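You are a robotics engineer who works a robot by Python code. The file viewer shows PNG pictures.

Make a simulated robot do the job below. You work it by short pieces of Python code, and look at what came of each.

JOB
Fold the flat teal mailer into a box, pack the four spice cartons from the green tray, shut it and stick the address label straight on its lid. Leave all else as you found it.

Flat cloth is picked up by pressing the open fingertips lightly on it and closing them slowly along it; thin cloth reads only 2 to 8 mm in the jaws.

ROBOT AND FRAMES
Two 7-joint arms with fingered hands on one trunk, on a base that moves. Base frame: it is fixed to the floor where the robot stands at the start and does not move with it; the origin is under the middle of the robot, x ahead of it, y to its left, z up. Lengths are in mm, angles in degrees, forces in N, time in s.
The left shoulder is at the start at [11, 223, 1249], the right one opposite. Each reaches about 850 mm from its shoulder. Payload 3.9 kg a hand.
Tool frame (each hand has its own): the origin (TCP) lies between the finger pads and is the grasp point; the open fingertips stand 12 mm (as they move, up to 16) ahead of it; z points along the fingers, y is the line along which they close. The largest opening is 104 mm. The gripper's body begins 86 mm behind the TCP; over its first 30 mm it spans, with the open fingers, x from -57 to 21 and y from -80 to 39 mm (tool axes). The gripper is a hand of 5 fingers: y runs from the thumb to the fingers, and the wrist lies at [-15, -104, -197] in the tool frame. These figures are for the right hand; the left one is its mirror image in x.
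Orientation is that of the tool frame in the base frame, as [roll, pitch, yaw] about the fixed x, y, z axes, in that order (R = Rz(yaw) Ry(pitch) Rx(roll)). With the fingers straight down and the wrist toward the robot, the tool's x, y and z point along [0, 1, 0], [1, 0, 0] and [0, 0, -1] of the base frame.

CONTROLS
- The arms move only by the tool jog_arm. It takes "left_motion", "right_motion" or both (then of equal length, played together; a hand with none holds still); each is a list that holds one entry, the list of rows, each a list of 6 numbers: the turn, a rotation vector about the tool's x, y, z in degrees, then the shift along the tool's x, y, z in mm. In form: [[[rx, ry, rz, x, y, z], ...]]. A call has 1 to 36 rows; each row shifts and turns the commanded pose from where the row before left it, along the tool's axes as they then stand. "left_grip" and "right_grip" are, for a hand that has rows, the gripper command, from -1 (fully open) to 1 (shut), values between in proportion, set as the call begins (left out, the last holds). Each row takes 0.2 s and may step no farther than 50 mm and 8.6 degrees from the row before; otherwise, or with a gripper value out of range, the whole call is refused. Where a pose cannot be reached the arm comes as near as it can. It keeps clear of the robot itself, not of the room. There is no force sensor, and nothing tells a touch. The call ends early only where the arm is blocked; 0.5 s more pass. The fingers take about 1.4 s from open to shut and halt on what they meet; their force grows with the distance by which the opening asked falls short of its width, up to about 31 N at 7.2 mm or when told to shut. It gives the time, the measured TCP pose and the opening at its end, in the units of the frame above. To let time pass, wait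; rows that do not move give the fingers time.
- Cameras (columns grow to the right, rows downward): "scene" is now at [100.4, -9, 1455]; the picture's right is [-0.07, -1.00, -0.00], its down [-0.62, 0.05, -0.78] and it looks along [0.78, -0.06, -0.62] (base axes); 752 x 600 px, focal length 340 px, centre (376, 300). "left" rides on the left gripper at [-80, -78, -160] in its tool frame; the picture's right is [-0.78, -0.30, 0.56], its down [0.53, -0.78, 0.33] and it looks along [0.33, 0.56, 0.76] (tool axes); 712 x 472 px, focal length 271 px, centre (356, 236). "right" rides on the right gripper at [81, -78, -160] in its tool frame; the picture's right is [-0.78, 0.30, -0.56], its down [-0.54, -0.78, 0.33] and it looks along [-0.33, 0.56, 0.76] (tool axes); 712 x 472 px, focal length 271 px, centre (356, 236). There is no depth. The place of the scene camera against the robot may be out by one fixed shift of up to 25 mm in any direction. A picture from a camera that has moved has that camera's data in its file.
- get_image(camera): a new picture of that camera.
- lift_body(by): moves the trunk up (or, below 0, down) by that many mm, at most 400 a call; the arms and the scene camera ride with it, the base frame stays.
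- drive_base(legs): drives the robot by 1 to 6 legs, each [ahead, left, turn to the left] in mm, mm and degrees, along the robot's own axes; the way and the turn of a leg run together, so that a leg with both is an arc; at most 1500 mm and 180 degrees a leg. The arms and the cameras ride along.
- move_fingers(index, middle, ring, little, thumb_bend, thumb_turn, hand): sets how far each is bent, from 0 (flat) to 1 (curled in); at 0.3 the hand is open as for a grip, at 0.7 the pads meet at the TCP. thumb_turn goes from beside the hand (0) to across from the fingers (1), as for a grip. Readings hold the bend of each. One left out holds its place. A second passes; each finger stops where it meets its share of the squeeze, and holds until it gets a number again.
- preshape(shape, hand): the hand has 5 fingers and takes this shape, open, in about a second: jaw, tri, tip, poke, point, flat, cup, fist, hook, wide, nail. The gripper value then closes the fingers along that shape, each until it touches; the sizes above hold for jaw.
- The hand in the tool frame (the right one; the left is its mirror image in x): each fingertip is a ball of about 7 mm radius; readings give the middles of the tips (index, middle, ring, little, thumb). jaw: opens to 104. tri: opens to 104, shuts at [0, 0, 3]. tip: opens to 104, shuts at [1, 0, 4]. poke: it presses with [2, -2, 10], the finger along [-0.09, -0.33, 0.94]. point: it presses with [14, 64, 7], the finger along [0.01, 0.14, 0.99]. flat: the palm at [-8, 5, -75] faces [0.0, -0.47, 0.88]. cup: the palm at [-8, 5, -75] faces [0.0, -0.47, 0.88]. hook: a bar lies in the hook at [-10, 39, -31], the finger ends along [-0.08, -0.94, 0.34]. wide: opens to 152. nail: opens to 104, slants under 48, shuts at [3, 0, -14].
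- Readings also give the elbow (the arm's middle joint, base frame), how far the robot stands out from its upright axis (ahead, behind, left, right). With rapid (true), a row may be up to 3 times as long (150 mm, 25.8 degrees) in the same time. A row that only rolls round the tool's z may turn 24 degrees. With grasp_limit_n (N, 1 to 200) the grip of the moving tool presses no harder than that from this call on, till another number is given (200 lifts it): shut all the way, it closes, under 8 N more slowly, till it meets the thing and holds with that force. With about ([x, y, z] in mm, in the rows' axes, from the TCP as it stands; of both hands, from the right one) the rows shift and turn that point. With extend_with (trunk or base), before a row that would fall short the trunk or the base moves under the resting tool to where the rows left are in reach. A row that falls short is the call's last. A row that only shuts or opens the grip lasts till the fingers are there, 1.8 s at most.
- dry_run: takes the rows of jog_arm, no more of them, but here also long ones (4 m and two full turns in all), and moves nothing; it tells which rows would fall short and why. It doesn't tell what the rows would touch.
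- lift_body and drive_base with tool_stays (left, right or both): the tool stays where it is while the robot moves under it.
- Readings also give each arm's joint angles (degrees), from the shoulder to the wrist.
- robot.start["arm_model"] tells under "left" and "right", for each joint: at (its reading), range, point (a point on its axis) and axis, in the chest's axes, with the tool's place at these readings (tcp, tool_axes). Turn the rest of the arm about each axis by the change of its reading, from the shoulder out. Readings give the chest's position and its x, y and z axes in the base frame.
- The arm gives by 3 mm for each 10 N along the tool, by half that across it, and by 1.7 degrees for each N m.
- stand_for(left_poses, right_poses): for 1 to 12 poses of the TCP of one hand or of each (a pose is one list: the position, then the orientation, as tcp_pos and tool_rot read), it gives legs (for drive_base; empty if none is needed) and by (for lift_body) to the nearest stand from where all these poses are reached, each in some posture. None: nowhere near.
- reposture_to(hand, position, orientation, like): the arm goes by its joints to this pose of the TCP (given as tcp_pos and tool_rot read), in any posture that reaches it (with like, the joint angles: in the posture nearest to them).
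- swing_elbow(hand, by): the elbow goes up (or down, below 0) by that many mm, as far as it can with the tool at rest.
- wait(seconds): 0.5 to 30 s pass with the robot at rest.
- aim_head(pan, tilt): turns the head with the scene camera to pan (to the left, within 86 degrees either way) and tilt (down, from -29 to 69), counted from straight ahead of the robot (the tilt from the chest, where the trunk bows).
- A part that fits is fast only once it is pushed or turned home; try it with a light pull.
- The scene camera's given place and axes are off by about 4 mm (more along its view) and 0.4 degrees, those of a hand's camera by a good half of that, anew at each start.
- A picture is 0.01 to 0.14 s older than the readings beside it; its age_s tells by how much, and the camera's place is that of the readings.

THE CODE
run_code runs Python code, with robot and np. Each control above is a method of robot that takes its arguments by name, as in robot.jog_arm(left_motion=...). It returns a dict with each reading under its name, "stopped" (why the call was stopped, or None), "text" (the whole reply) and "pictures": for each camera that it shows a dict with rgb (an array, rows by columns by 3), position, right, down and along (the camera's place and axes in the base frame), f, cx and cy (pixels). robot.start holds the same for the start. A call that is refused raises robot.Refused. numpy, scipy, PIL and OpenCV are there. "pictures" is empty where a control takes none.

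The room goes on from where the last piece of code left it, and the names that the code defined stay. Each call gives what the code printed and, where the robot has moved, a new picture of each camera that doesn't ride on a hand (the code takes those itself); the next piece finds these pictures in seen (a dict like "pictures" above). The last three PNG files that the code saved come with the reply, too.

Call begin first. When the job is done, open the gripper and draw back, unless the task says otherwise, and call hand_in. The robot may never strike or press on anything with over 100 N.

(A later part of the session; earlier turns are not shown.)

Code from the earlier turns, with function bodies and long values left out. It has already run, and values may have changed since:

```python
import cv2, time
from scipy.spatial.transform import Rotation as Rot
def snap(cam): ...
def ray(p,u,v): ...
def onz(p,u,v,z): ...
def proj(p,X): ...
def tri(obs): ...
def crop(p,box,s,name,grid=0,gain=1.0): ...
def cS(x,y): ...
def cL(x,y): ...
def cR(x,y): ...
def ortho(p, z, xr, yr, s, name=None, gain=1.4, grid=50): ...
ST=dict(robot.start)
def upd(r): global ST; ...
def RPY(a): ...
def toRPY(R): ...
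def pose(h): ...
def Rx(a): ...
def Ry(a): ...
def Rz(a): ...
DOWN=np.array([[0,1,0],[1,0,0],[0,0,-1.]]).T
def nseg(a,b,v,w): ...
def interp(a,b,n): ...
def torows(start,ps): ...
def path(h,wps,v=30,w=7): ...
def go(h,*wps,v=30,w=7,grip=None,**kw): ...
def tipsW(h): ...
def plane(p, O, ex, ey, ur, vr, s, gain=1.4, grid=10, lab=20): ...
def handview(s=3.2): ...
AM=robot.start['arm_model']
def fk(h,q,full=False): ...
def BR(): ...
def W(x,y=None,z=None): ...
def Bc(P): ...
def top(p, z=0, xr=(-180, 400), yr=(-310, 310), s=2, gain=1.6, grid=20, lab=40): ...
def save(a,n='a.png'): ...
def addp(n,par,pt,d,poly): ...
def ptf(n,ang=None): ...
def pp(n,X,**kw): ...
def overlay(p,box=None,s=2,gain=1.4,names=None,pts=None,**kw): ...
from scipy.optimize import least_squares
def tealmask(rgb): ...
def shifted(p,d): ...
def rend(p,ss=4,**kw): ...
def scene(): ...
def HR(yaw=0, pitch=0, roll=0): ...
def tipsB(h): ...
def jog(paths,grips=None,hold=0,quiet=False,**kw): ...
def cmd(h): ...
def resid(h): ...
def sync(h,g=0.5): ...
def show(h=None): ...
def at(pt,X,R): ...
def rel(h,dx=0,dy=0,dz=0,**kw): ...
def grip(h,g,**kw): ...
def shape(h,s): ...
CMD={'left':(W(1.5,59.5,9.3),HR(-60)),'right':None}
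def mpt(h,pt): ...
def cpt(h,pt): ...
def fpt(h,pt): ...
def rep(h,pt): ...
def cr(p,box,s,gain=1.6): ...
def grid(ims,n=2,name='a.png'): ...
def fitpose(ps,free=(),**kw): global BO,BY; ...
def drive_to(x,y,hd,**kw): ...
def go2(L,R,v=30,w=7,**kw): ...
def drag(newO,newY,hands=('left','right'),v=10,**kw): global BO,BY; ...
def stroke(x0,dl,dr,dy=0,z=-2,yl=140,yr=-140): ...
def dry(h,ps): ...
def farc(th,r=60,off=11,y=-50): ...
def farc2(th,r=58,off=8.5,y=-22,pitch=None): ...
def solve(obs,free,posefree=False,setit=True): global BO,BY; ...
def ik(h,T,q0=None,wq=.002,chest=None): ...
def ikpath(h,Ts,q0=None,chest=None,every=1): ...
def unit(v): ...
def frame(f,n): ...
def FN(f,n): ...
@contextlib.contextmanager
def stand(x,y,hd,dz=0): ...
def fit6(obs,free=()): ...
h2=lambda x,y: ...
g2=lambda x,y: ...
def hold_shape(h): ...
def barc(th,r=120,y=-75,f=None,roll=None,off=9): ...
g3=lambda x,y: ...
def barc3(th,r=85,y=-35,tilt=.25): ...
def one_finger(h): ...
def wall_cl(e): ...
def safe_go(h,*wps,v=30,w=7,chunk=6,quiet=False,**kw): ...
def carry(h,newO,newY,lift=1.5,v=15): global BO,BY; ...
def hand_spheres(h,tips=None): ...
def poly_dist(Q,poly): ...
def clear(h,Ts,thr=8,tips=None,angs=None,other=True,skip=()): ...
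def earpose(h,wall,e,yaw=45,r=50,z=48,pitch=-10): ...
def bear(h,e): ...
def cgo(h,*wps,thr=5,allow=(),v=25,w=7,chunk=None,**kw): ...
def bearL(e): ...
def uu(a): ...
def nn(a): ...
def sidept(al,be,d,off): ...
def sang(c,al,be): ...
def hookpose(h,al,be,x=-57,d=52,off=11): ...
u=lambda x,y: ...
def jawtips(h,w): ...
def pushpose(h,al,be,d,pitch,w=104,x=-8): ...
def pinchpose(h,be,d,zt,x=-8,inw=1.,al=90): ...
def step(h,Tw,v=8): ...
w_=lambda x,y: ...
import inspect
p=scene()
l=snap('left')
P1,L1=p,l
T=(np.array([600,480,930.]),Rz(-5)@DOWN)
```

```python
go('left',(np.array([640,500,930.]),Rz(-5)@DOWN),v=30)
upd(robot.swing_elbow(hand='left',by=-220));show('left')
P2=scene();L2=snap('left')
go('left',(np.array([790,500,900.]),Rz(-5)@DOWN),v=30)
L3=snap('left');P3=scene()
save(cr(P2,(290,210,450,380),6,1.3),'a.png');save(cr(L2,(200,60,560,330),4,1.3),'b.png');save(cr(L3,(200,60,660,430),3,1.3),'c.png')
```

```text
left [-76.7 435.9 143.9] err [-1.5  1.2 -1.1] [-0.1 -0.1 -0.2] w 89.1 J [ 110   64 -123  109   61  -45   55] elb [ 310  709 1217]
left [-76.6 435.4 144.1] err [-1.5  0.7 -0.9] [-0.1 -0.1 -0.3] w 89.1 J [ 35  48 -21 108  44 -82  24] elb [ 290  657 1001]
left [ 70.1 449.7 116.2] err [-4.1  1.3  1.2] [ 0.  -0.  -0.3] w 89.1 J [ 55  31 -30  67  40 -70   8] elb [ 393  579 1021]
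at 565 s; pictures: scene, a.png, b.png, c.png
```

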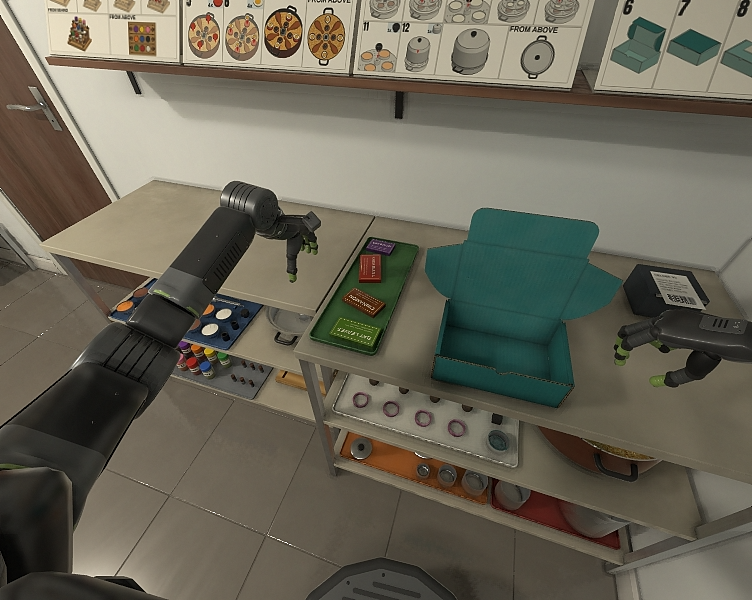

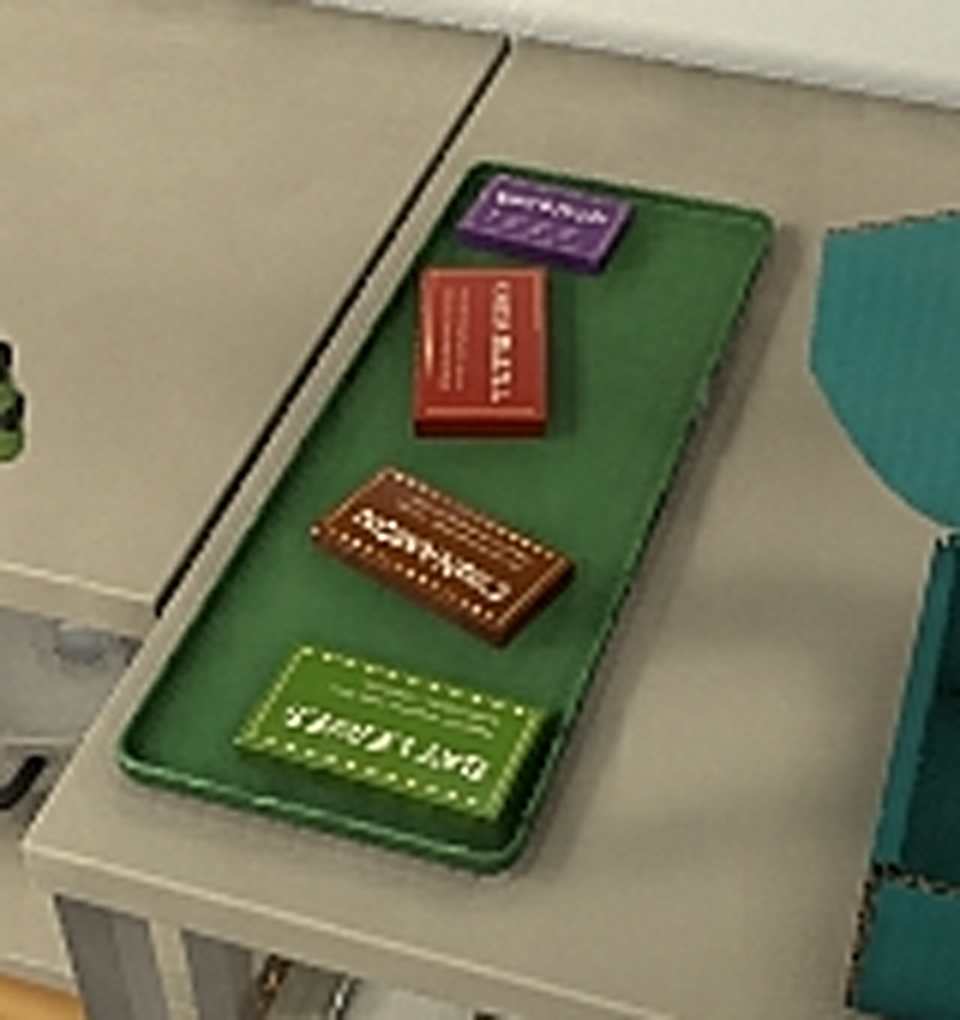

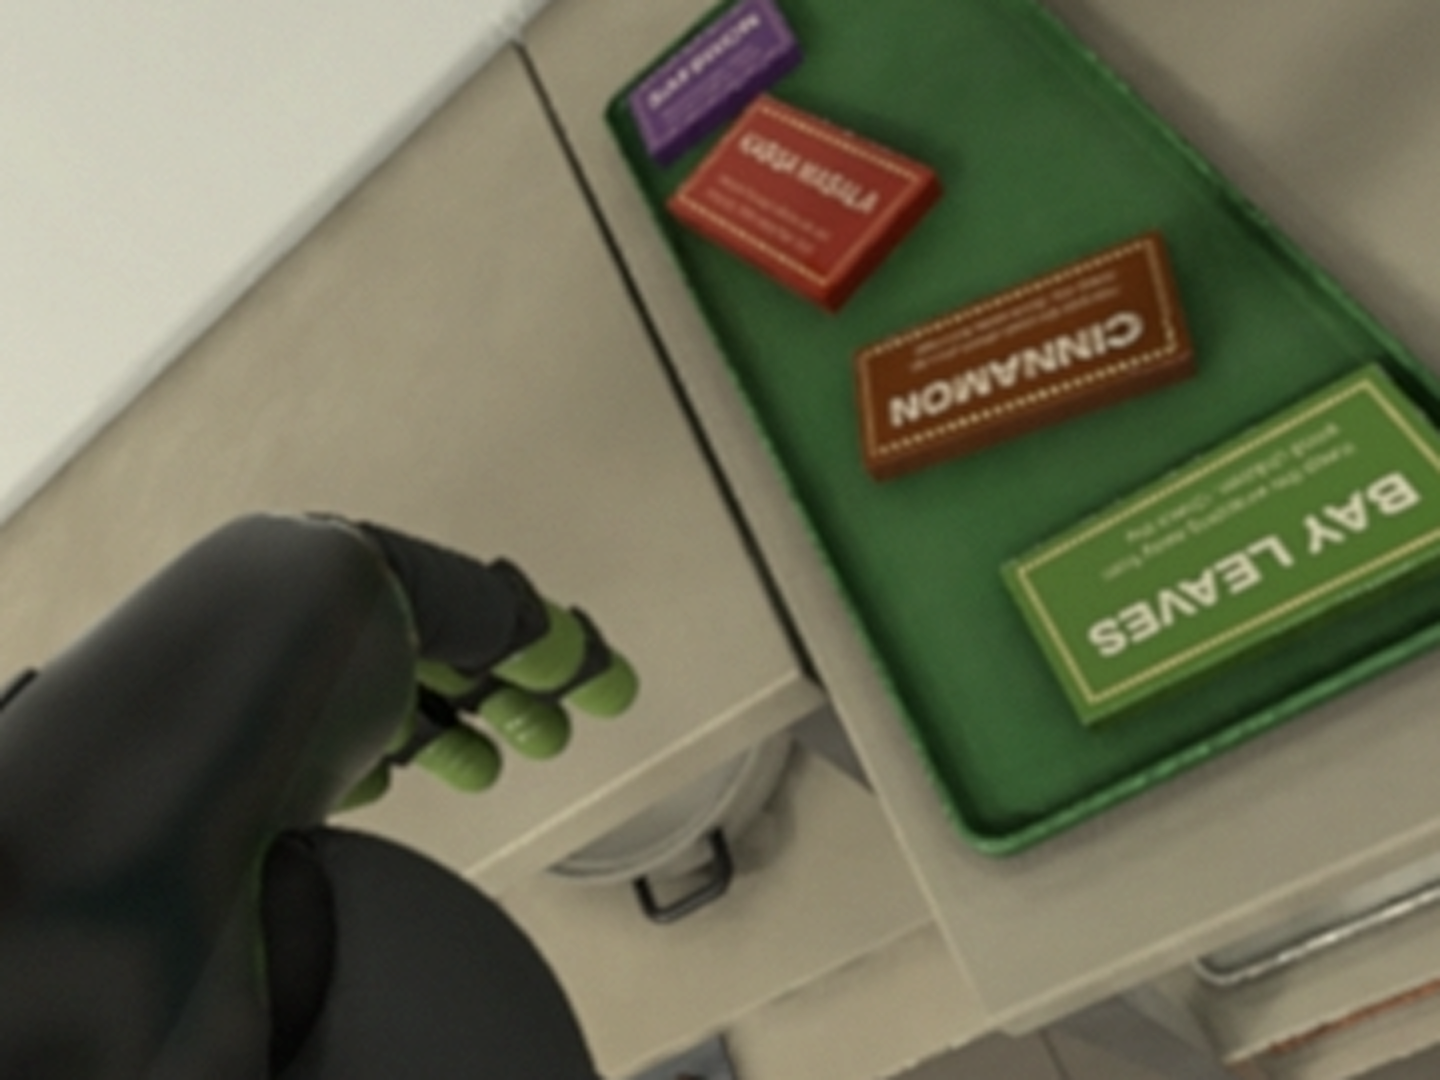

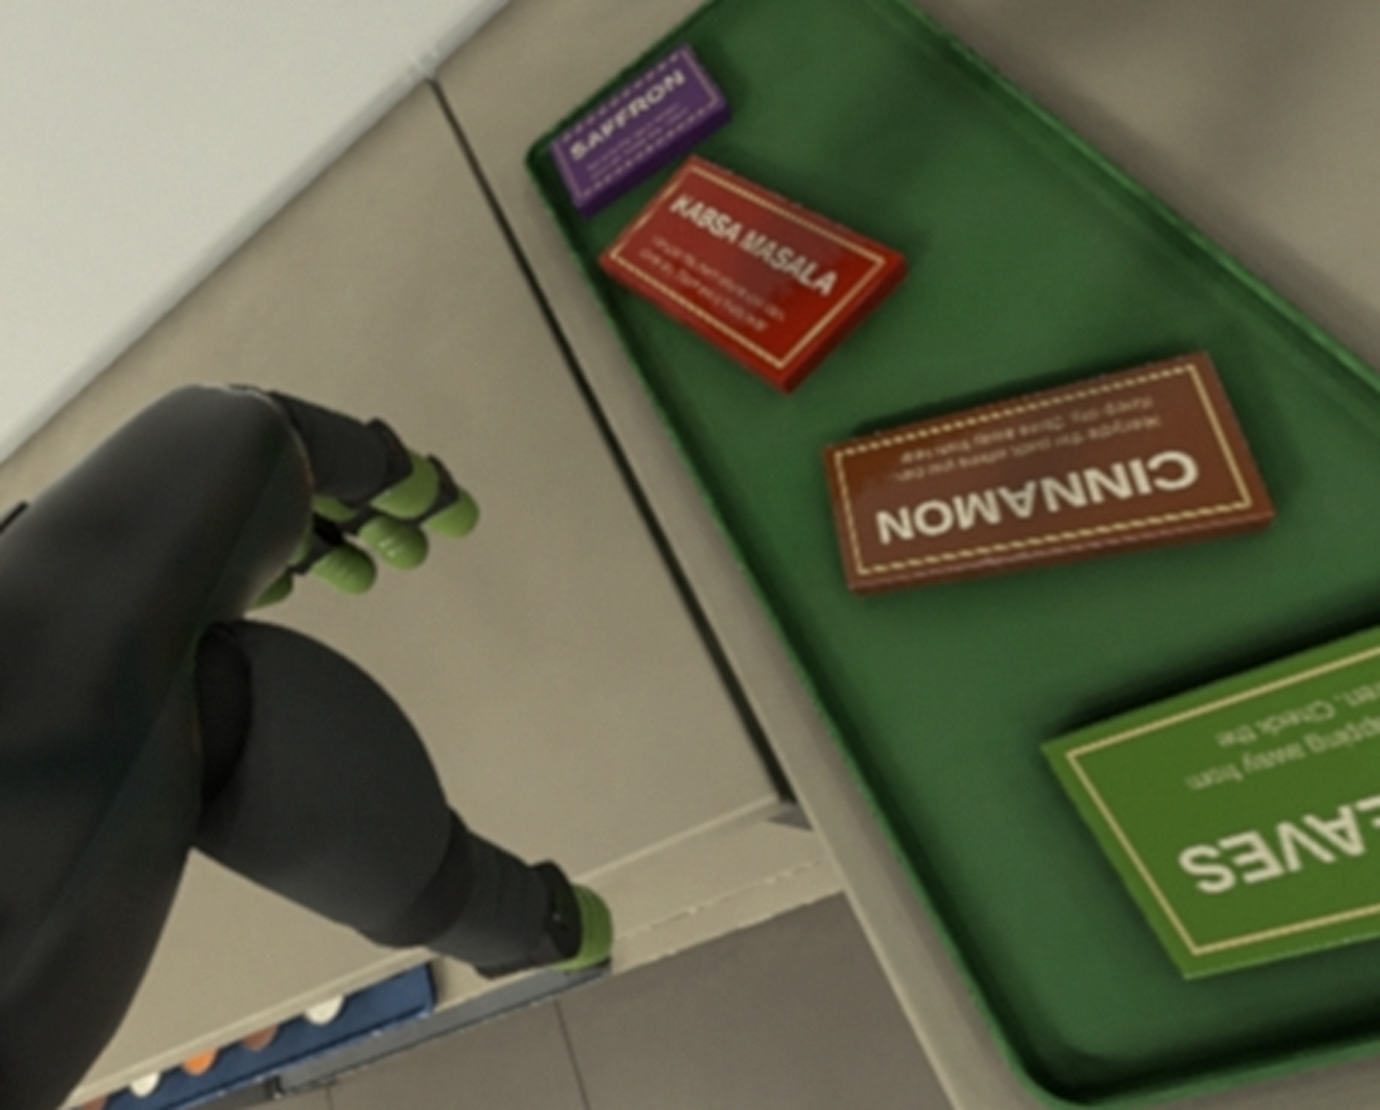

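```python
def U(uv,o,s): return np.array(uv)/s+o
# corner order: back-left, back-right, front-right, front-left
OB={'bay':[(P2,(290,210),6,[(303,643),(548,708),(497,817),(233,742)]),(L2,(200,60),4,[(1000,565),(1377,362),None,(1086,725)]),(L3,(200,60),3,[(1040,743),None,None,(1185,978)]),(L1,(0,0),2,[None,(772,418),(797,477),(667,542)])],
'cin':[(P2,(290,210),6,[(390,465),(575,558),(498,635),(310,530)]),(L2,(200,60),4,[(853,350),(1163,230),(1193,352),(869,462)]),(L3,(200,60),3,[(824,447),(1207,350),(1272,517),(850,588)]),(L1,(0,0),2,[None,(725,349),(727,402),None])],
'mas':[(P2,(290,210),6,[(422,268),(548,268),(548,420),(415,420)]),(L2,(200,60),4,[(668,200),(762,93),(940,177),(830,293)]),(L3,(200,60),3,[(600,260),(693,155),(905,258),(785,378)]),(L1,(0,0),2,[(582,313),(621,267),(667,312),(627,353)])],
'saf':[(P2,(290,210),6,[(497,175),(632,198),(603,257),(460,228)]),(L2,(200,60),4,[(628,97),None,(800,42),(655,150)]),(L3,(200,60),3,[(550,145),(688,42),(731,105),(580,205)]),(L1,(0,0),2,[(574,258),(627,219),(634,241),(578,281)])]}
def rect(x): return np.array([[1,1,0],[1,-1,0],[-1,-1,0],[-1,1,0]])*[x[4]/2,x[5]/2,0]@Rz(x[3]).T+x[:3]
def fitrect(obs,x0):
    def f(x):
        r=[]
        for p,o,s,uv in obs:
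            q=proj(p,rect(x))
            for i,u in enumerate(uv):
                if u is not None: r+=list(q[i]-U(u,o,s))
        return np.array(r)
    r=least_squares(f,x0);return r.x,np.sqrt((r.fun**2).mean())
CT={}
for n,x0 in zip(OB,[(690,365),(790,370),(900,370),(1020,345)]):
    CT[n],e=fitrect(OB[n],[*x0,805,0,60,90]);print(n,CT[n],round(e,2),fitrect(OB[n][1:],CT[n])[0])
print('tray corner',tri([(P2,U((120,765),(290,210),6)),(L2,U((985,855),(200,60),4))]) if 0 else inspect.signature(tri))
```

```text
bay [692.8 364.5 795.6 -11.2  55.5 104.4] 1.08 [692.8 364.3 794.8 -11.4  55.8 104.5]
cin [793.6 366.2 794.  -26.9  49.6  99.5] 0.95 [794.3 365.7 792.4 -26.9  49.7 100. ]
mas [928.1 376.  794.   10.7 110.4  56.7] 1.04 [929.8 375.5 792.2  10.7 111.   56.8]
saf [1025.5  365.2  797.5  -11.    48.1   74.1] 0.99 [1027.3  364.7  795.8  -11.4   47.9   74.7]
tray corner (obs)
at 565 s; pictures: none, as the robot has not moved
```

```python
def thick(n,i,p,uvtop,uvbot,s):
    X=rect(CT[n])[i];d=(proj(p,X-[0,0,10])-proj(p,X))/10;e=(np.array(uvbot)-uvtop)/s
    return round(float(e@d/(d@d)),1)
print(thick('mas',3,L2,(830,293),(836,313),4),thick('mas',3,L3,(785,378),(790,394),3),thick('mas',3,P2,(415,420),(415,437),6))
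print(thick('cin',3,L2,(869,462),(878,480),4),thick('saf',3,L3,(580,205),(587,219),3),thick('saf',2,P2,(603,257),(603,273),6),thick('saf',3,L2,(655,150),(663,167),4))
print('rim fl',tri([(P2,U((128,768),(290,210),6)),(L2,U((985,845),(200,60),4))]))
print('rim bl',tri([(P2,U((478,163),(290,210),6)),(L2,U((608,112),(200,60),4)),(L3,U((527,160),(200,60),3))]))
print('table corner',tri([(P2,U((25,848),(290,210),6)),(L2,U((990,1020),(200,60),4))]))
grid([ortho(L3,794,(620,1100),(230,500),2),ortho(P2,794,(620,1100),(230,500),2)],2,'a.png')
def Rw(yaw,pitch=0): return Rz(yaw)@Ry(-pitch)@DOWN
for st in [(127.6,200.3),(220,200),(225,260)]:
  with stand(st[0],st[1],-.6,0):
    print(st)
    for n,yaw in [('bay',-11.2),('cin',-26.9),('mas',-79.3),('saf',-11)]:
        for pit in (0,20):
            q,e,el=ik('left',(np.r_[CT[n][:2],796],Rw(yaw,pit)),[50,30,-30,70,40,-70,8]);print(n,pit,q.round(),round(e,1),el.round())
    for y in (40,-40):
        q,e,el=ik('left',(W(5,y,12),HR(-90,0)),[50,30,-30,70,40,-70,8]);print(y,q.round(),round(e,1),el.round())
```

```text
10.1 11.2 9.9
10.7 9.3 9.5 9.3
Traceback (most recent call last):
  File "code117", line 6, in <module>
    print('rim fl',tri([(P2,U((128,768),(290,210),6)),(L2,U((985,845),(200,60),4))]))
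                   ~~~^^^^^^^^^^^^^^^^^^^^^^^^^^^^^^^^^^^^^^^^^^^^^^^^^^^^^^^^^^^^^^
  File "code2", line 18, in tri
    for p,u,v in obs:
        ^^^^^
ValueError: not enough values to unpack (expected 3, got 2)
at 565 s; pictures: none, as the robot has not moved
```

```python
print('rim fl',tri([(P2,*U((128,768),(290,210),6)),(L2,*U((985,845),(200,60),4))]))
print('rim bl',tri([(P2,*U((478,163),(290,210),6)),(L2,*U((608,112),(200,60),4)),(L3,*U((527,160),(200,60),3))]))
print('table corner',tri([(P2,*U((25,848),(290,210),6)),(L2,*U((990,1020),(200,60),4))]))
grid([ortho(L3,794,(620,1100),(230,500),2),ortho(P2,794,(620,1100),(230,500),2)],2,'a.png')
def Rw(yaw,pitch=0): return Rz(yaw)@Ry(-pitch)@DOWN
for st in [(127.6,200.3),(220,200),(235,260)]:
  with stand(st[0],st[1],-.6,0):
    print(st)
    for n,yaw in [('bay',-11.2),('cin',-26.9),('mas',-79.3),('saf',-11)]:
        for pit in (0,20):
            q,e,el=ik('left',(np.r_[CT[n][:2],796],Rw(yaw,pit)),[50,30,-30,70,40,-70,8]);print(n,pit,q.round(),round(e,1),el.round())
    for y in (40,-40):
        q,e,el=ik('left',(W(5,y,12),HR(-90,0)),[50,30,-30,70,40,-70,8]);print(y,q.round(),round(e,1),el.round())
```

```text
rim fl (array([665.9, 462.3, 783.7]), [0.4, 0.4])
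rim bl (array([1063.5,  409.5,  796.9]), [2.8, 2.7, 0.2])
table corner (array([626.2, 488.9, 779.1]), [0.6, 0.6])
(127.6, 200.3)
bay 0 [ 36.  25. -35.  88.  25. -69.  22.] 0.0 [335. 549. 940.]
bay 20 [ 20.  23. -26.  97.  10. -48.  22.] 0.0 [264. 542. 896.]
cin 0 [ 54.  16. -35.  50.  44. -56. -14.] 0.0 [412. 497. 997.]
cin 20 [ 41.  22. -33.  64.  50. -35. -16.] 0.0 [361. 535. 954.]
mas 0 [ 73.   6. -49.   7.  88. -47. -94.] 36.2 [ 465.  439. 1088.]
mas 20 [  71.    9.  -51.    7.  113.  -48. -105.] 37.7 [ 459.  458. 1074.]
saf 0 [ 72.   2. -69.   7.  61. -16.   3.] 44.5 [ 462.  410. 1078.]
saf 20 [ 69.   2. -58.   7.  50.  -5.   4.] 37.3 [ 457.  412. 1064.]
40 [ 66. -16. -28.  18.  56. -71. -79.] 0.0 [ 437.  321. 1058.]
-40 [ 73. -20. -90.  14. 116. -55. -75.] 5.3 [ 433.  289. 1082.]
(220, 200)
bay 0 [ 23.  31. -33. 109.  21. -75.  29.] 0.0 [363. 582. 919.]
bay 20 [  4.  25. -21. 115.   4. -52.  24.] 0.0 [274. 554. 881.]
cin 0 [ 39.  27. -36.  82.  40. -63.   2.] 0.0 [438. 561. 955.]
cin 20 [ 26.  31. -31.  90.  38. -39.   1.] 0.0 [379. 584. 928.]
mas 0 [ 73.   7. -43.   7.  82. -61. -93.] 16.2 [ 557.  447. 1088.]
mas 20 [  69.   12.  -43.    7.  105.  -63. -105.] 18.3 [ 548.  472. 1069.]
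saf 0 [ 73.   2. -79.   7.  78. -25.  -4.] 19.7 [ 555.  410. 1079.]
saf 20 [ 68.   2. -53.   7.  68. -10. -20.] 10.3 [ 548.  415. 1059.]
40 [ 48.   0. -48.  67.  61. -76. -52.] 0.0 [486. 406. 961.]
-40 [ 50. -12. -49.  54.  57. -72. -51.] 0.0 [488. 338. 980.]
(235, 260)
bay 0 [ 24.  24. -39. 110.  13. -79.  34.] 0.0 [388. 605. 905.]
bay 20 [  6.  20. -30. 116.  -7. -57.  31.] 0.0 [297. 586. 871.]
cin 0 [ 39.  22. -40.  85.  33. -66.  10.] 0.0 [458. 592. 944.]
cin 20 [ 25.  25. -33.  94.  26. -43.   9.] 0.0 [395. 610. 910.]
mas 0 [ 73.   3. -45.   7.  83. -61. -89.] 12.7 [ 572.  480. 1086.]
mas 20 [  69.    7.  -48.    7.  109.  -62. -102.] 13.9 [ 565.  506. 1066.]
saf 0 [ 72.  -3. -58.   7.  52. -27.   3.] 17.2 [ 567.  443. 1079.]
saf 20 [ 68.  -3. -54.   7.  48. -11.   1.] 7.4 [ 560.  446. 1058.]
40 [ 49.  -8. -50.  61.  58. -73. -49.] 0.0 [501. 422. 969.]
-40 [ 55. -20. -55.  43.  60. -65. -50.] 0.0 [ 504.  353. 1008.]
at 565 s; pictures: a.png
```

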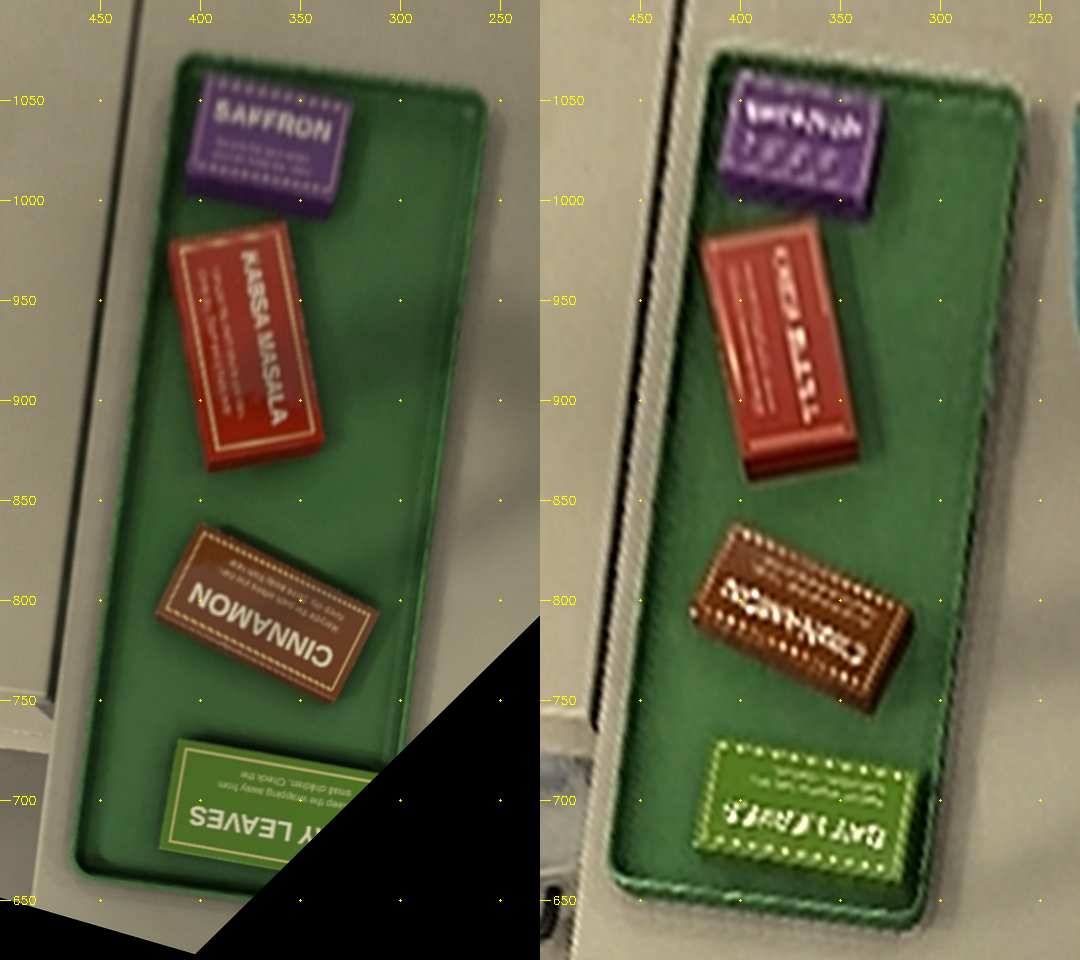

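```python
def p6(T): return [float(v) for v in np.r_[T[0],Rot.from_matrix(T[1]).as_euler('xyz',degrees=True)]]
Ts=[(np.r_[CT[n][:2],796],Rw(y)) for n,y in [('bay',-11.2),('cin',-26.9),('mas',-79.3),('saf',-11)]]+[(W(5,y,z),HR(-90)) for y in (40,-40) for z in (12,120)]
print(robot.stand_for(left_poses=[p6(T) for T in Ts])['text'][:400])
for st in [(235,200,0,-80),(250,230,0,-100),(260,260,-10,-100),(260,260,-20,-100),(270,300,-15,-120)]:
  with stand(*st):
    print(st,[ (round(e,1),int(q[3]),int(q[1])) for q,e,el in [ik('left',T,[50,30,-30,70,40,-70,8]) for T in Ts]])
print(ST['stands out'],ST['chest position'])
```

```text
legs: [[150.0, 75.0, 0.0], [0.0, 0.0, -15.0]]
by: -100.0
@contextlib.contextmanager
(235, 200, 0, -80) [(0.0, 118, 33), (0.0, 92, 29), (9.8, 7, 7), (11.3, 7, 0), (0.0, 77, 1), (0.0, 81, 0), (0.0, 66, -9), (0.0, 70, -11)]
(250, 230, 0, -100) [(0.0, 122, 29), (0.0, 97, 27), (5.7, 7, 4), (7.4, 7, -2), (0.0, 78, -1), (0.0, 80, -3), (0.0, 66, -13), (0.0, 68, -15)]
(260, 260, -10, -100) [(0.0, 131, 33), (0.0, 108, 36), (0.0, 36, 18), (0.0, 31, 11), (0.0, 87, 6), (0.0, 89, 3), (0.0, 73, -6), (0.0, 75, -8)]
(260, 260, -20, -100) [(0.0, 138, 38), (0.0, 117, 47), (0.0, 56, 34), (0.0, 53, 28), (0.0, 97, 17), (0.0, 99, 15), (0.0, 84, 5), (0.0, 86, 3)]
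(270, 300, -15, -120) [(0.0, 135, 30), (0.0, 114, 36), (0.0, 53, 24), (0.0, 47, 17), (0.0, 88, 6), (0.0, 89, 3), (0.0, 73, -6), (0.0, 74, -9)]
[729.0, 369.0, 457.0, 524.0] [np.float64(108.9), np.float64(201.2), np.float64(1181.7)]
at 565 s; pictures: scene
```

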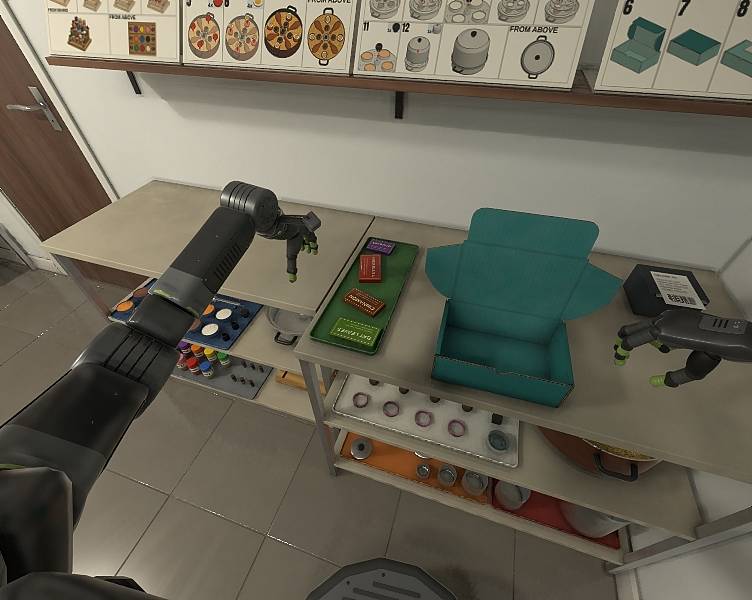

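```python
cgo('right',(W(-60,-240,190),HR(45,15)),v=25)
go('left',(np.array([760,500,940.]),Rz(-10)@DOWN),v=30)
r_=robot.lift_body(by=-90,tool_stays='both');upd(r_);CMD['left']=CMD['right']=None
print(r_['stopped'],ST['stands out'],ST['chest position'],ST['chest axes']);show()
r=snap('right');p=scene()
grid([cr(r,(0,0,712,472),1,1.4),cr(p,(0,0,752,600),1,1.2)],2,'a.png')
```

```text
right [ -60.5 -239.4  188.4] err [-0.5  0.6 -1.6] [-0.1  0.4 -0.1] w 38.2 J [ 20  48  11 102  80 -81 -32] elb [ 225 -267  980]
left [ 40.9 448.6 154.1] err [-3.5  3.  -0.9] [-0.1 -0.2  0.3] w 89.1 J [ 54  35 -28  77  44 -77   6] elb [ 379  600 1026]
None [700.0, 412.0, 492.0, 563.0] [135.7, 200.9, 1091.2] [[0.9923, -0.0157, -0.123], [0.0158, 0.9999, 0.0005], [0.1229, -0.0024, 0.9924]]
left [ 40.2 448.2 156.8] err [0. 0. 0.] [0. 0. 0.] w 89.1 J [ 66  38 -26  85  48 -90  10] elb [416 613 967]
right [ -62.1 -238.7  186.8] err [0. 0. 0.] [0. 0. 0.] w 38.2 J [ 34  55  12 106  86 -88 -21] elb [ 266 -294  928]
at 570 s; pictures: scene, a.png
```

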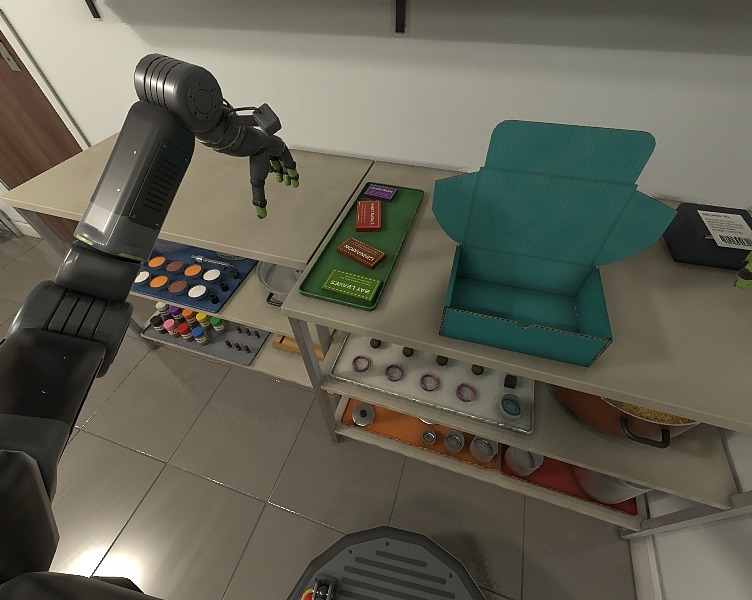

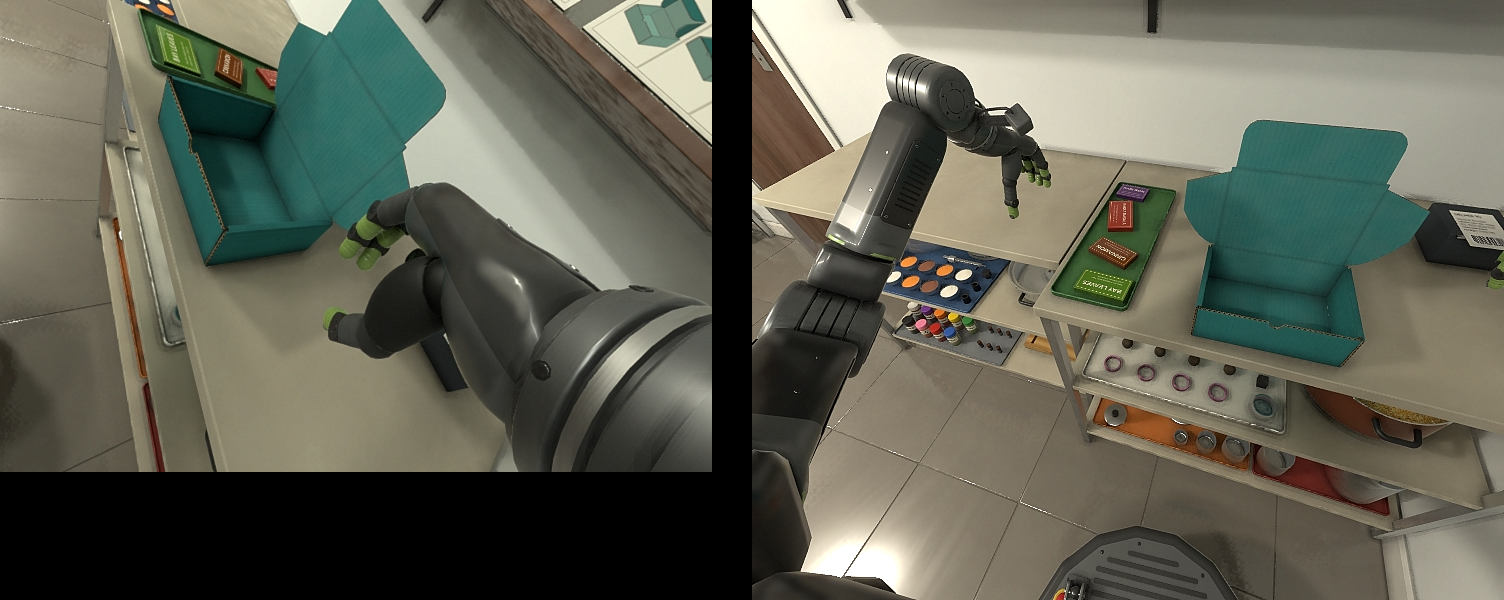

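```python
for st in [(225,265,-16,0),(235,265,-18,0)]:
  with stand(*st):
    print(st,[ (round(e,1),int(q[3]),int(q[1])) for q,e,el in [ik('left',T,[50,30,-30,70,40,-70,8]) for T in Ts]], ik('right',pose('right')))
drive_to(232,265,-17,tool_stays='both');show()
print(wall_cl(ST['right_elbow']))
upd(robot.aim_head(pan=22,tilt=42))
p=scene();fitpose([p]);P4=p
def drawrects(p,box,s,gain=1.3,names=None):
    a=cr(p,box,s,gain).copy()
    for n in (names or CT):
        uv=(proj(p,rect(CT[n]))-box[:2])*s-.5
        cv2.polylines(a,[np.round(uv*16).astype(np.int32)],True,(255,255,0),1,cv2.LINE_AA,4)
    return a
save(drawrects(p,(250,150,500,420),4),'a.png')
```

```text
(225, 265, -16, 0) [(0.0, 133, 36), (0.0, 111, 41), (0.0, 44, 26), (0.0, 40, 20), (0.0, 91, 12), (0.0, 93, 10), (0.0, 78, 0), (0.0, 81, -1)] (array([ 42.4,  49.8,   3.7, 102.4,  91.2, -93.6, -30. ]), 0.00012645135831696017, array([ 269.3, -240.2,  927. ]))
(235, 265, -18, 0) [(0.0, 137, 37), (0.0, 115, 44), (0.0, 52, 31), (0.0, 50, 25), (0.0, 95, 15), (0.0, 97, 13), (0.0, 82, 3), (0.0, 85, 1)] (array([ 43.9,  48.4,   2. , 102.6,  91.1, -94.1, -30. ]), 0.00013731311216600757, array([ 271.1, -238.6,  925.6]))
[233.8, 268.8, -17.8] [526.0, 413.0, 592.0, 550.0]
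left [ 41.9 446.  156. ] err [0. 0. 0.] [0. 0. 0.] w 89.1 J [  30   62    5  126   57 -100   34] elb [503 718 950]
right [ -63.4 -241.4  188.3] err [0. 0. 0.] [0. 0. 0.] w 38.2 J [ 44  51   1 103  93 -92 -30] elb [ 262 -246  932]
147.004
fit [674.9  61.  785. ] -5.61 {} 294
at 577 s; pictures: scene, a.png
```

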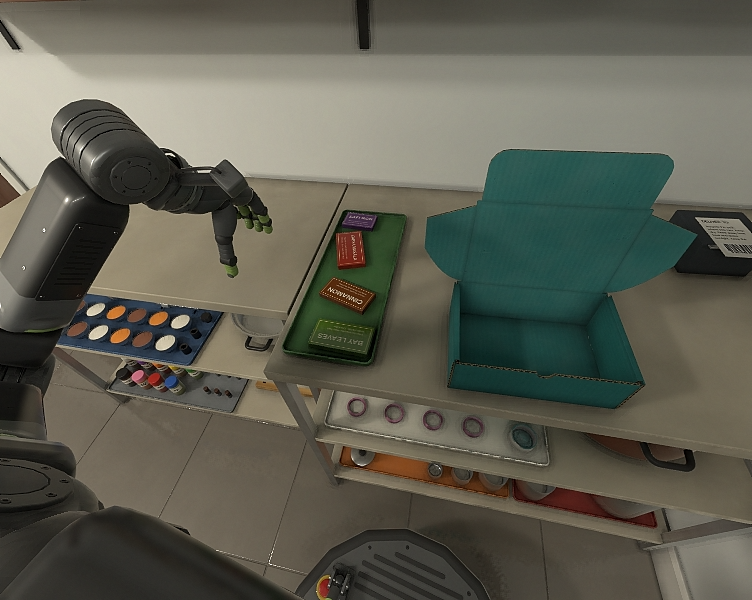

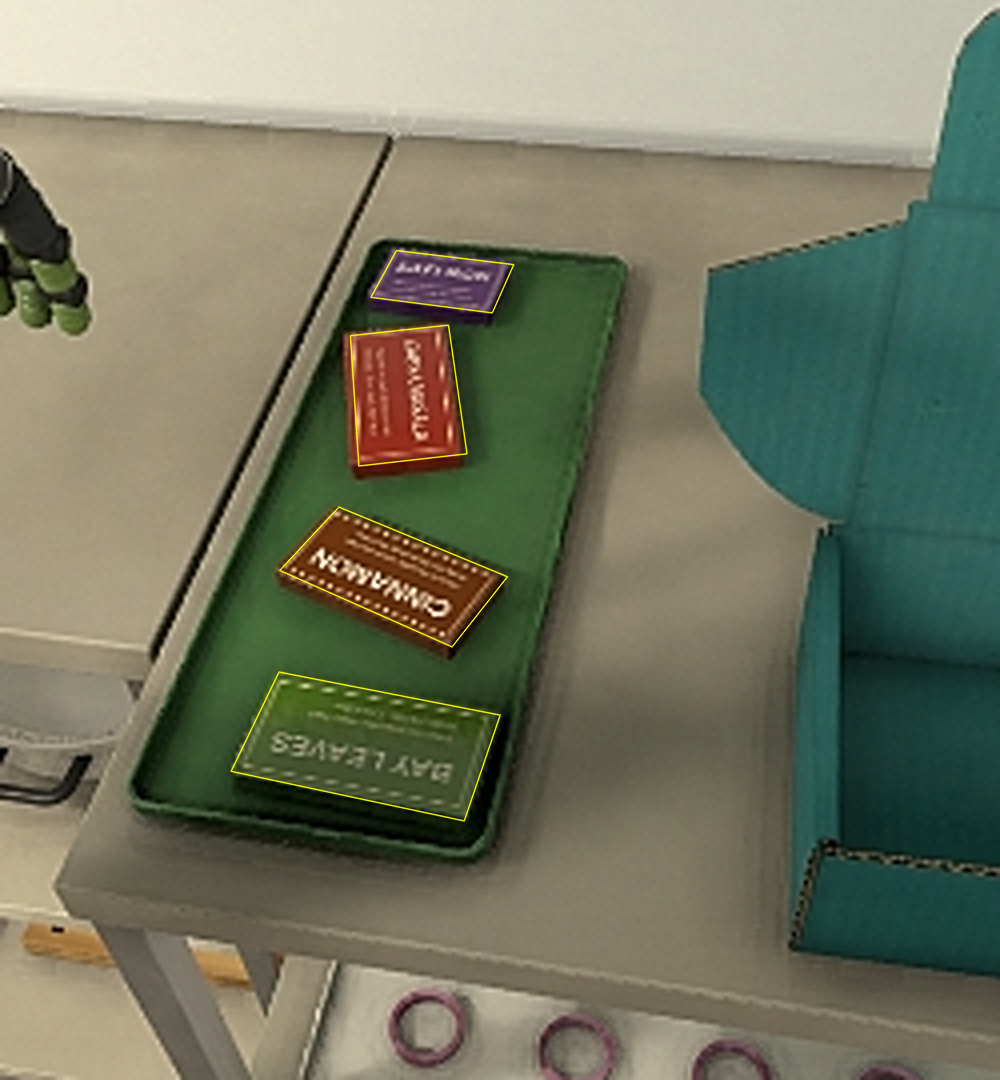

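```python
h='left'
shape(h,'tri')
def G(w): return float(np.clip(1-w/52,-1,1))
c=CT['cin']
go(h,(np.r_[c[:2],880],Rw(c[3])),v=30,grip=G(68))
go(h,np.r_[c[:2],820],v=15);upd(robot.wait(seconds=.5))
print(ST['left_grip_width'],tipsW(h),ST['left_fingertips'])
l=snap('left');p=scene()
grid([drawrects(l,(200,120,560,400),2,names=['cin']),drawrects(p,(270,230,450,370),4,names=['cin'])],2,'b.png')
```

```text
left [ 91.9 314.1  96.7] err [ 3.7 -1.2  1.7] [-0.2  0.2  0.3] w 67.5 J [ 45  45 -21 116  47 -93  26] elb [568 632 910]
left [ 90.7 313.8  34.5] err [ 2.5 -1.5 -0.5] [-0.2  0.2  0.3] w 67.5 J [ 36  45 -22 115  42 -84  25] elb [540 641 887]
67.5 [[828.5 339.3 816.1]
 [836.9 353.5 815.6]
 [801.4 390.8 874.8]
 [804.2 400.7 881. ]
 [759.7 383.3 817.1]] [[-7.9, 40.6, 3.5], [8.5, 41.8, 3.9], [25.8, -6.7, -55.3], [35.9, -8.7, -61.5], [0.6, -40.6, 2.6]]
at 582 s; pictures: scene, b.png
```

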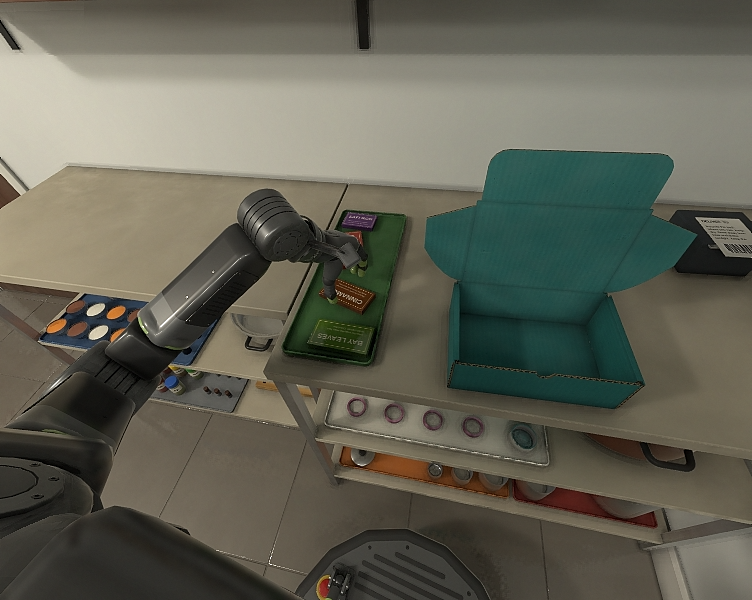

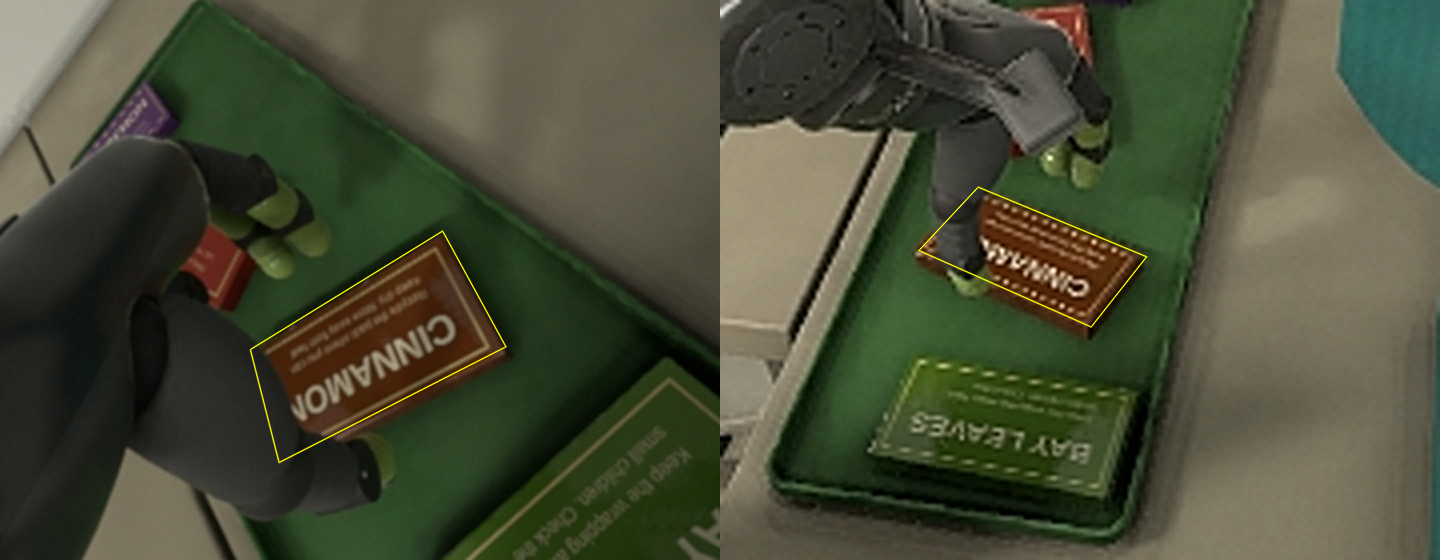

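```python
def meanpose(h,n=1): return pose(h)
def down(h,zs,xy=None):
    for z in zs:
        P=cmd(h)[0].copy();P[2]=z
        go(h,P,v=6,quiet=True);print(z,pose(h)[0].round(1),ST[h+'_grip_width'],np.array(ST[h+'_fingertips'])[[0,1,4]].ravel())
go(h,np.r_[c[0]-2,c[1]+1,806],v=8)
down(h,[800,797,795,793,791])
l=snap('left');save(drawrects(l,(250,150,530,380),4,1.6,names=['cin']),'b.png')
```

```text
left [ 87.6 314.7  20.9] err [ 1.5 -1.4 -0.1] [-0.2  0.2  0.3] w 67.5 J [ 34  45 -22 115  41 -82  25] elb [532 646 882]
800 [792.4 364.8 801.1] 67.5 [ -7.9  40.6   3.5   8.5  41.8   3.9   0.6 -40.6   2.6]
797 [792.9 364.9 798. ] 67.5 [ -7.9  40.6   3.5   8.5  41.8   3.9   0.6 -40.6   2.6]
795 [792.1 365.6 796.9] 67.5 [ -7.9  40.6   3.5   8.5  41.8   3.9   0.6 -40.6   2.6]
793 [792.2 365.8 795.7] 67.6 [ -7.9  40.6   3.5   8.5  41.8   3.9   0.6 -40.6   2.6]
791 [792.4 365.7 795.7] 67.5 [ -7.9  40.6   3.5   9.1  41.4   4.5   0.9 -41.8   3.1]
at 585 s; pictures: scene, b.png
```

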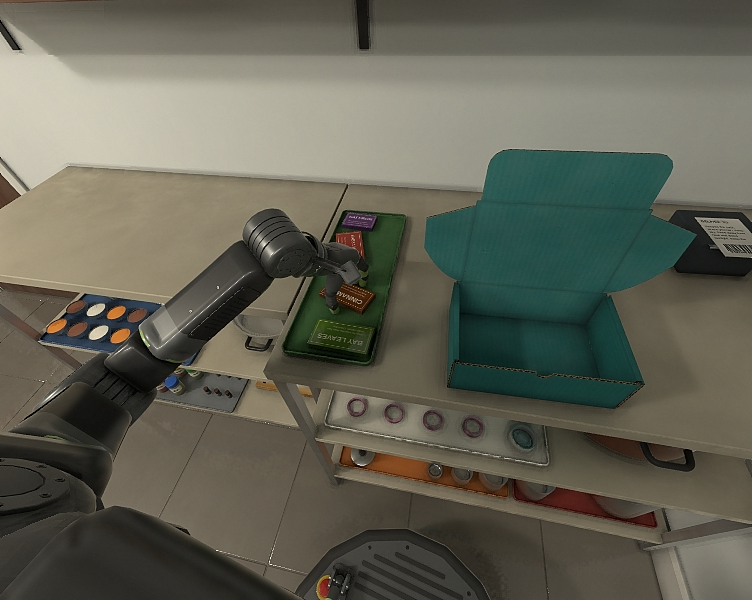

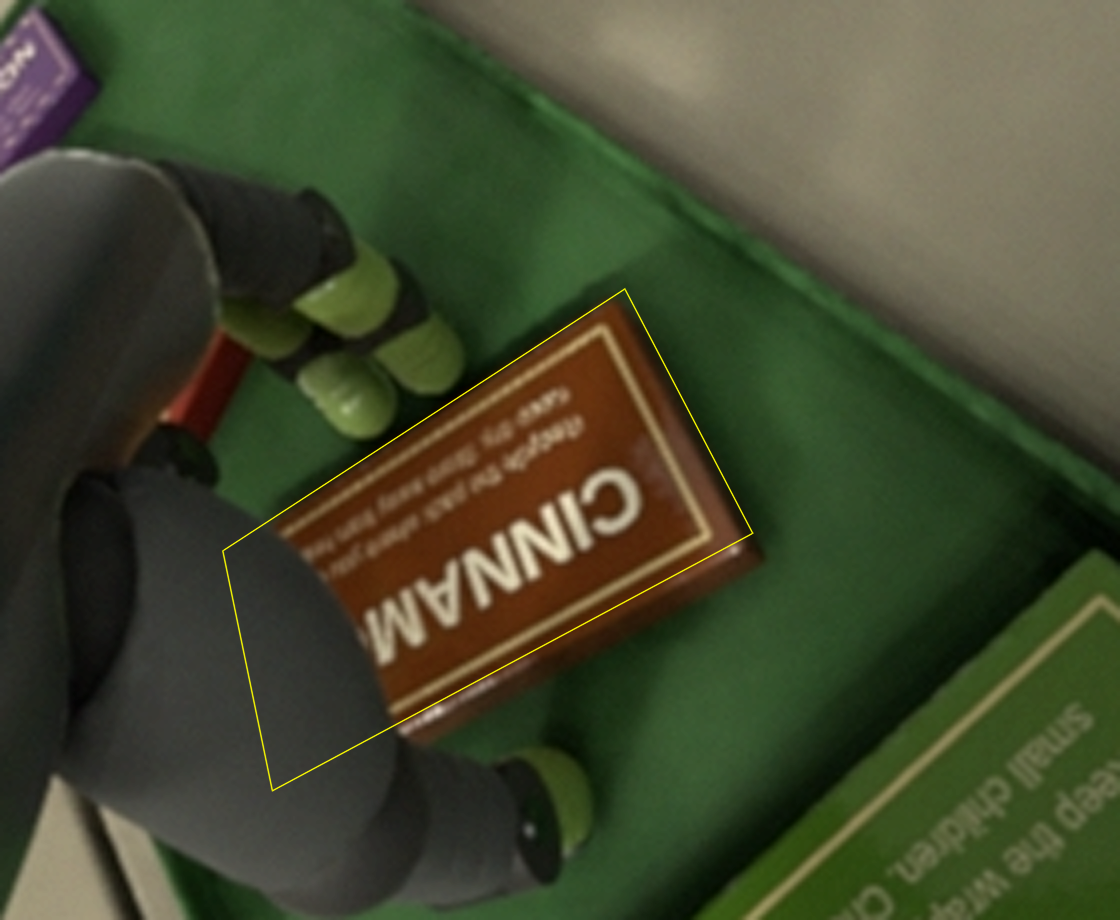

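```python
down(h,[795])
grip(h,1,grasp_limit_n=10);upd(robot.wait(seconds=.5));print(ST['left_grip_width'],ST['left_fingertips'])
rel(h,0,0,30,v=8)
l=snap('left');p=scene()
grid([cr(l,(200,120,560,400),2),cr(p,(270,230,450,370),4)],2,'b.png')
```

```text
795 [792.4 365.8 796.1] 67.5 [ -7.9  40.6   3.5   8.6  41.6   3.5   0.9 -41.8   3.1]
left [ 86.5 315.1  11.2] err [ 0.3 -1.   1.2] [-0.2  0.1  0.3] w 45.7 J [ 33  45 -22 115  40 -81  25] elb [526 644 879]
44.7 [[-8.8, 29.7, 4.3], [9.4, 30.0, 4.3], [25.3, -6.9, -62.0], [35.9, -7.8, -66.8], [0.8, -30.3, 2.7]]
left [ 87.5 313.5  39.6] err [ 1.3 -2.6 -0.4] [-0.2  0.2  0.3] w 44.1 J [ 37  45 -22 116  42 -85  26] elb [538 641 890]
at 589 s; pictures: scene, b.png
```

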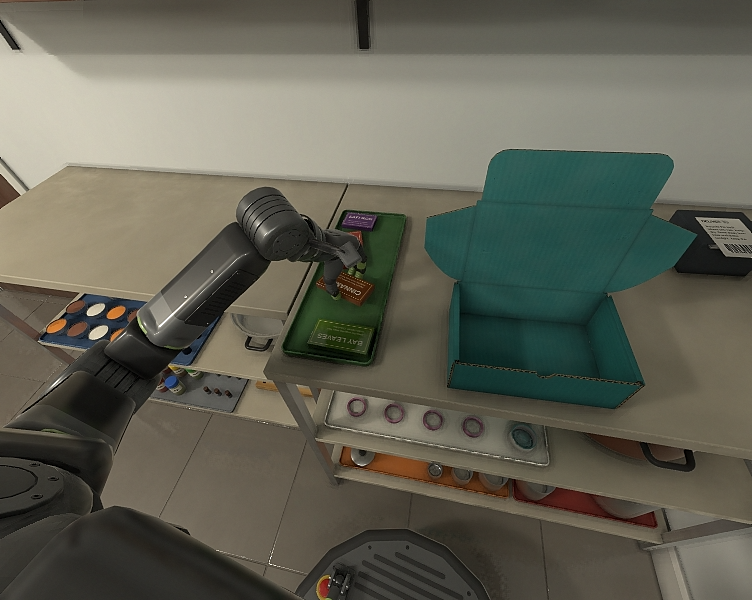

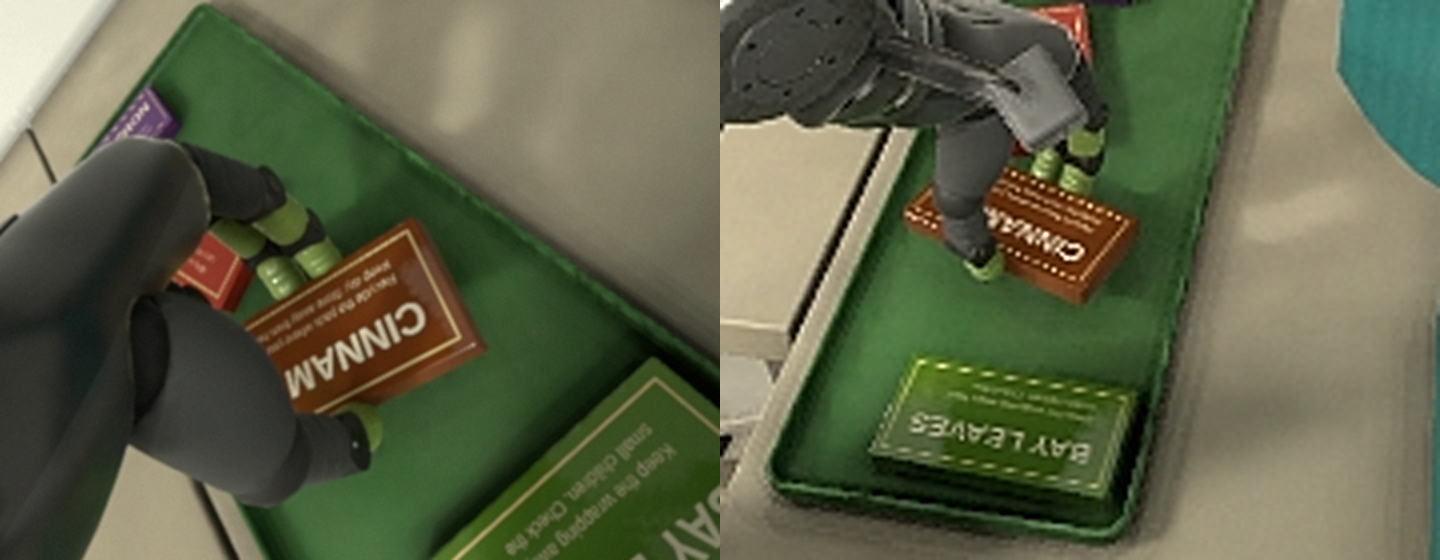

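```python
def tobox(x,y,z,yaw=-90):
    X=Bc(cmd(h)[0])
    cgo(h,W(min(X[0],90)-20,X[1],110),(W(-15,215,125),HR(-60)),(W(-10,100,125),HR(yaw)),W(x,y,120),v=25,w=6,thr=4,quiet=True)
    cgo(h,W(x,y,z+20),v=15,thr=3)
tobox(11,-38,10)
l=snap('left');p=scene()
grid([cr(l,(150,60,600,420),2,2),overlay(p,(420,230,680,420),3,1.6,['floor'])],2,'b.png')
```

```text
left [  9.3 -40.   29.9] err [-1.7 -2.  -0.1] [-0.   0.  -0.1] w 44.0 J [ 63   6 -53  82  62 -77 -20] elb [615 397 913]
at 596 s; pictures: scene, b.png
```

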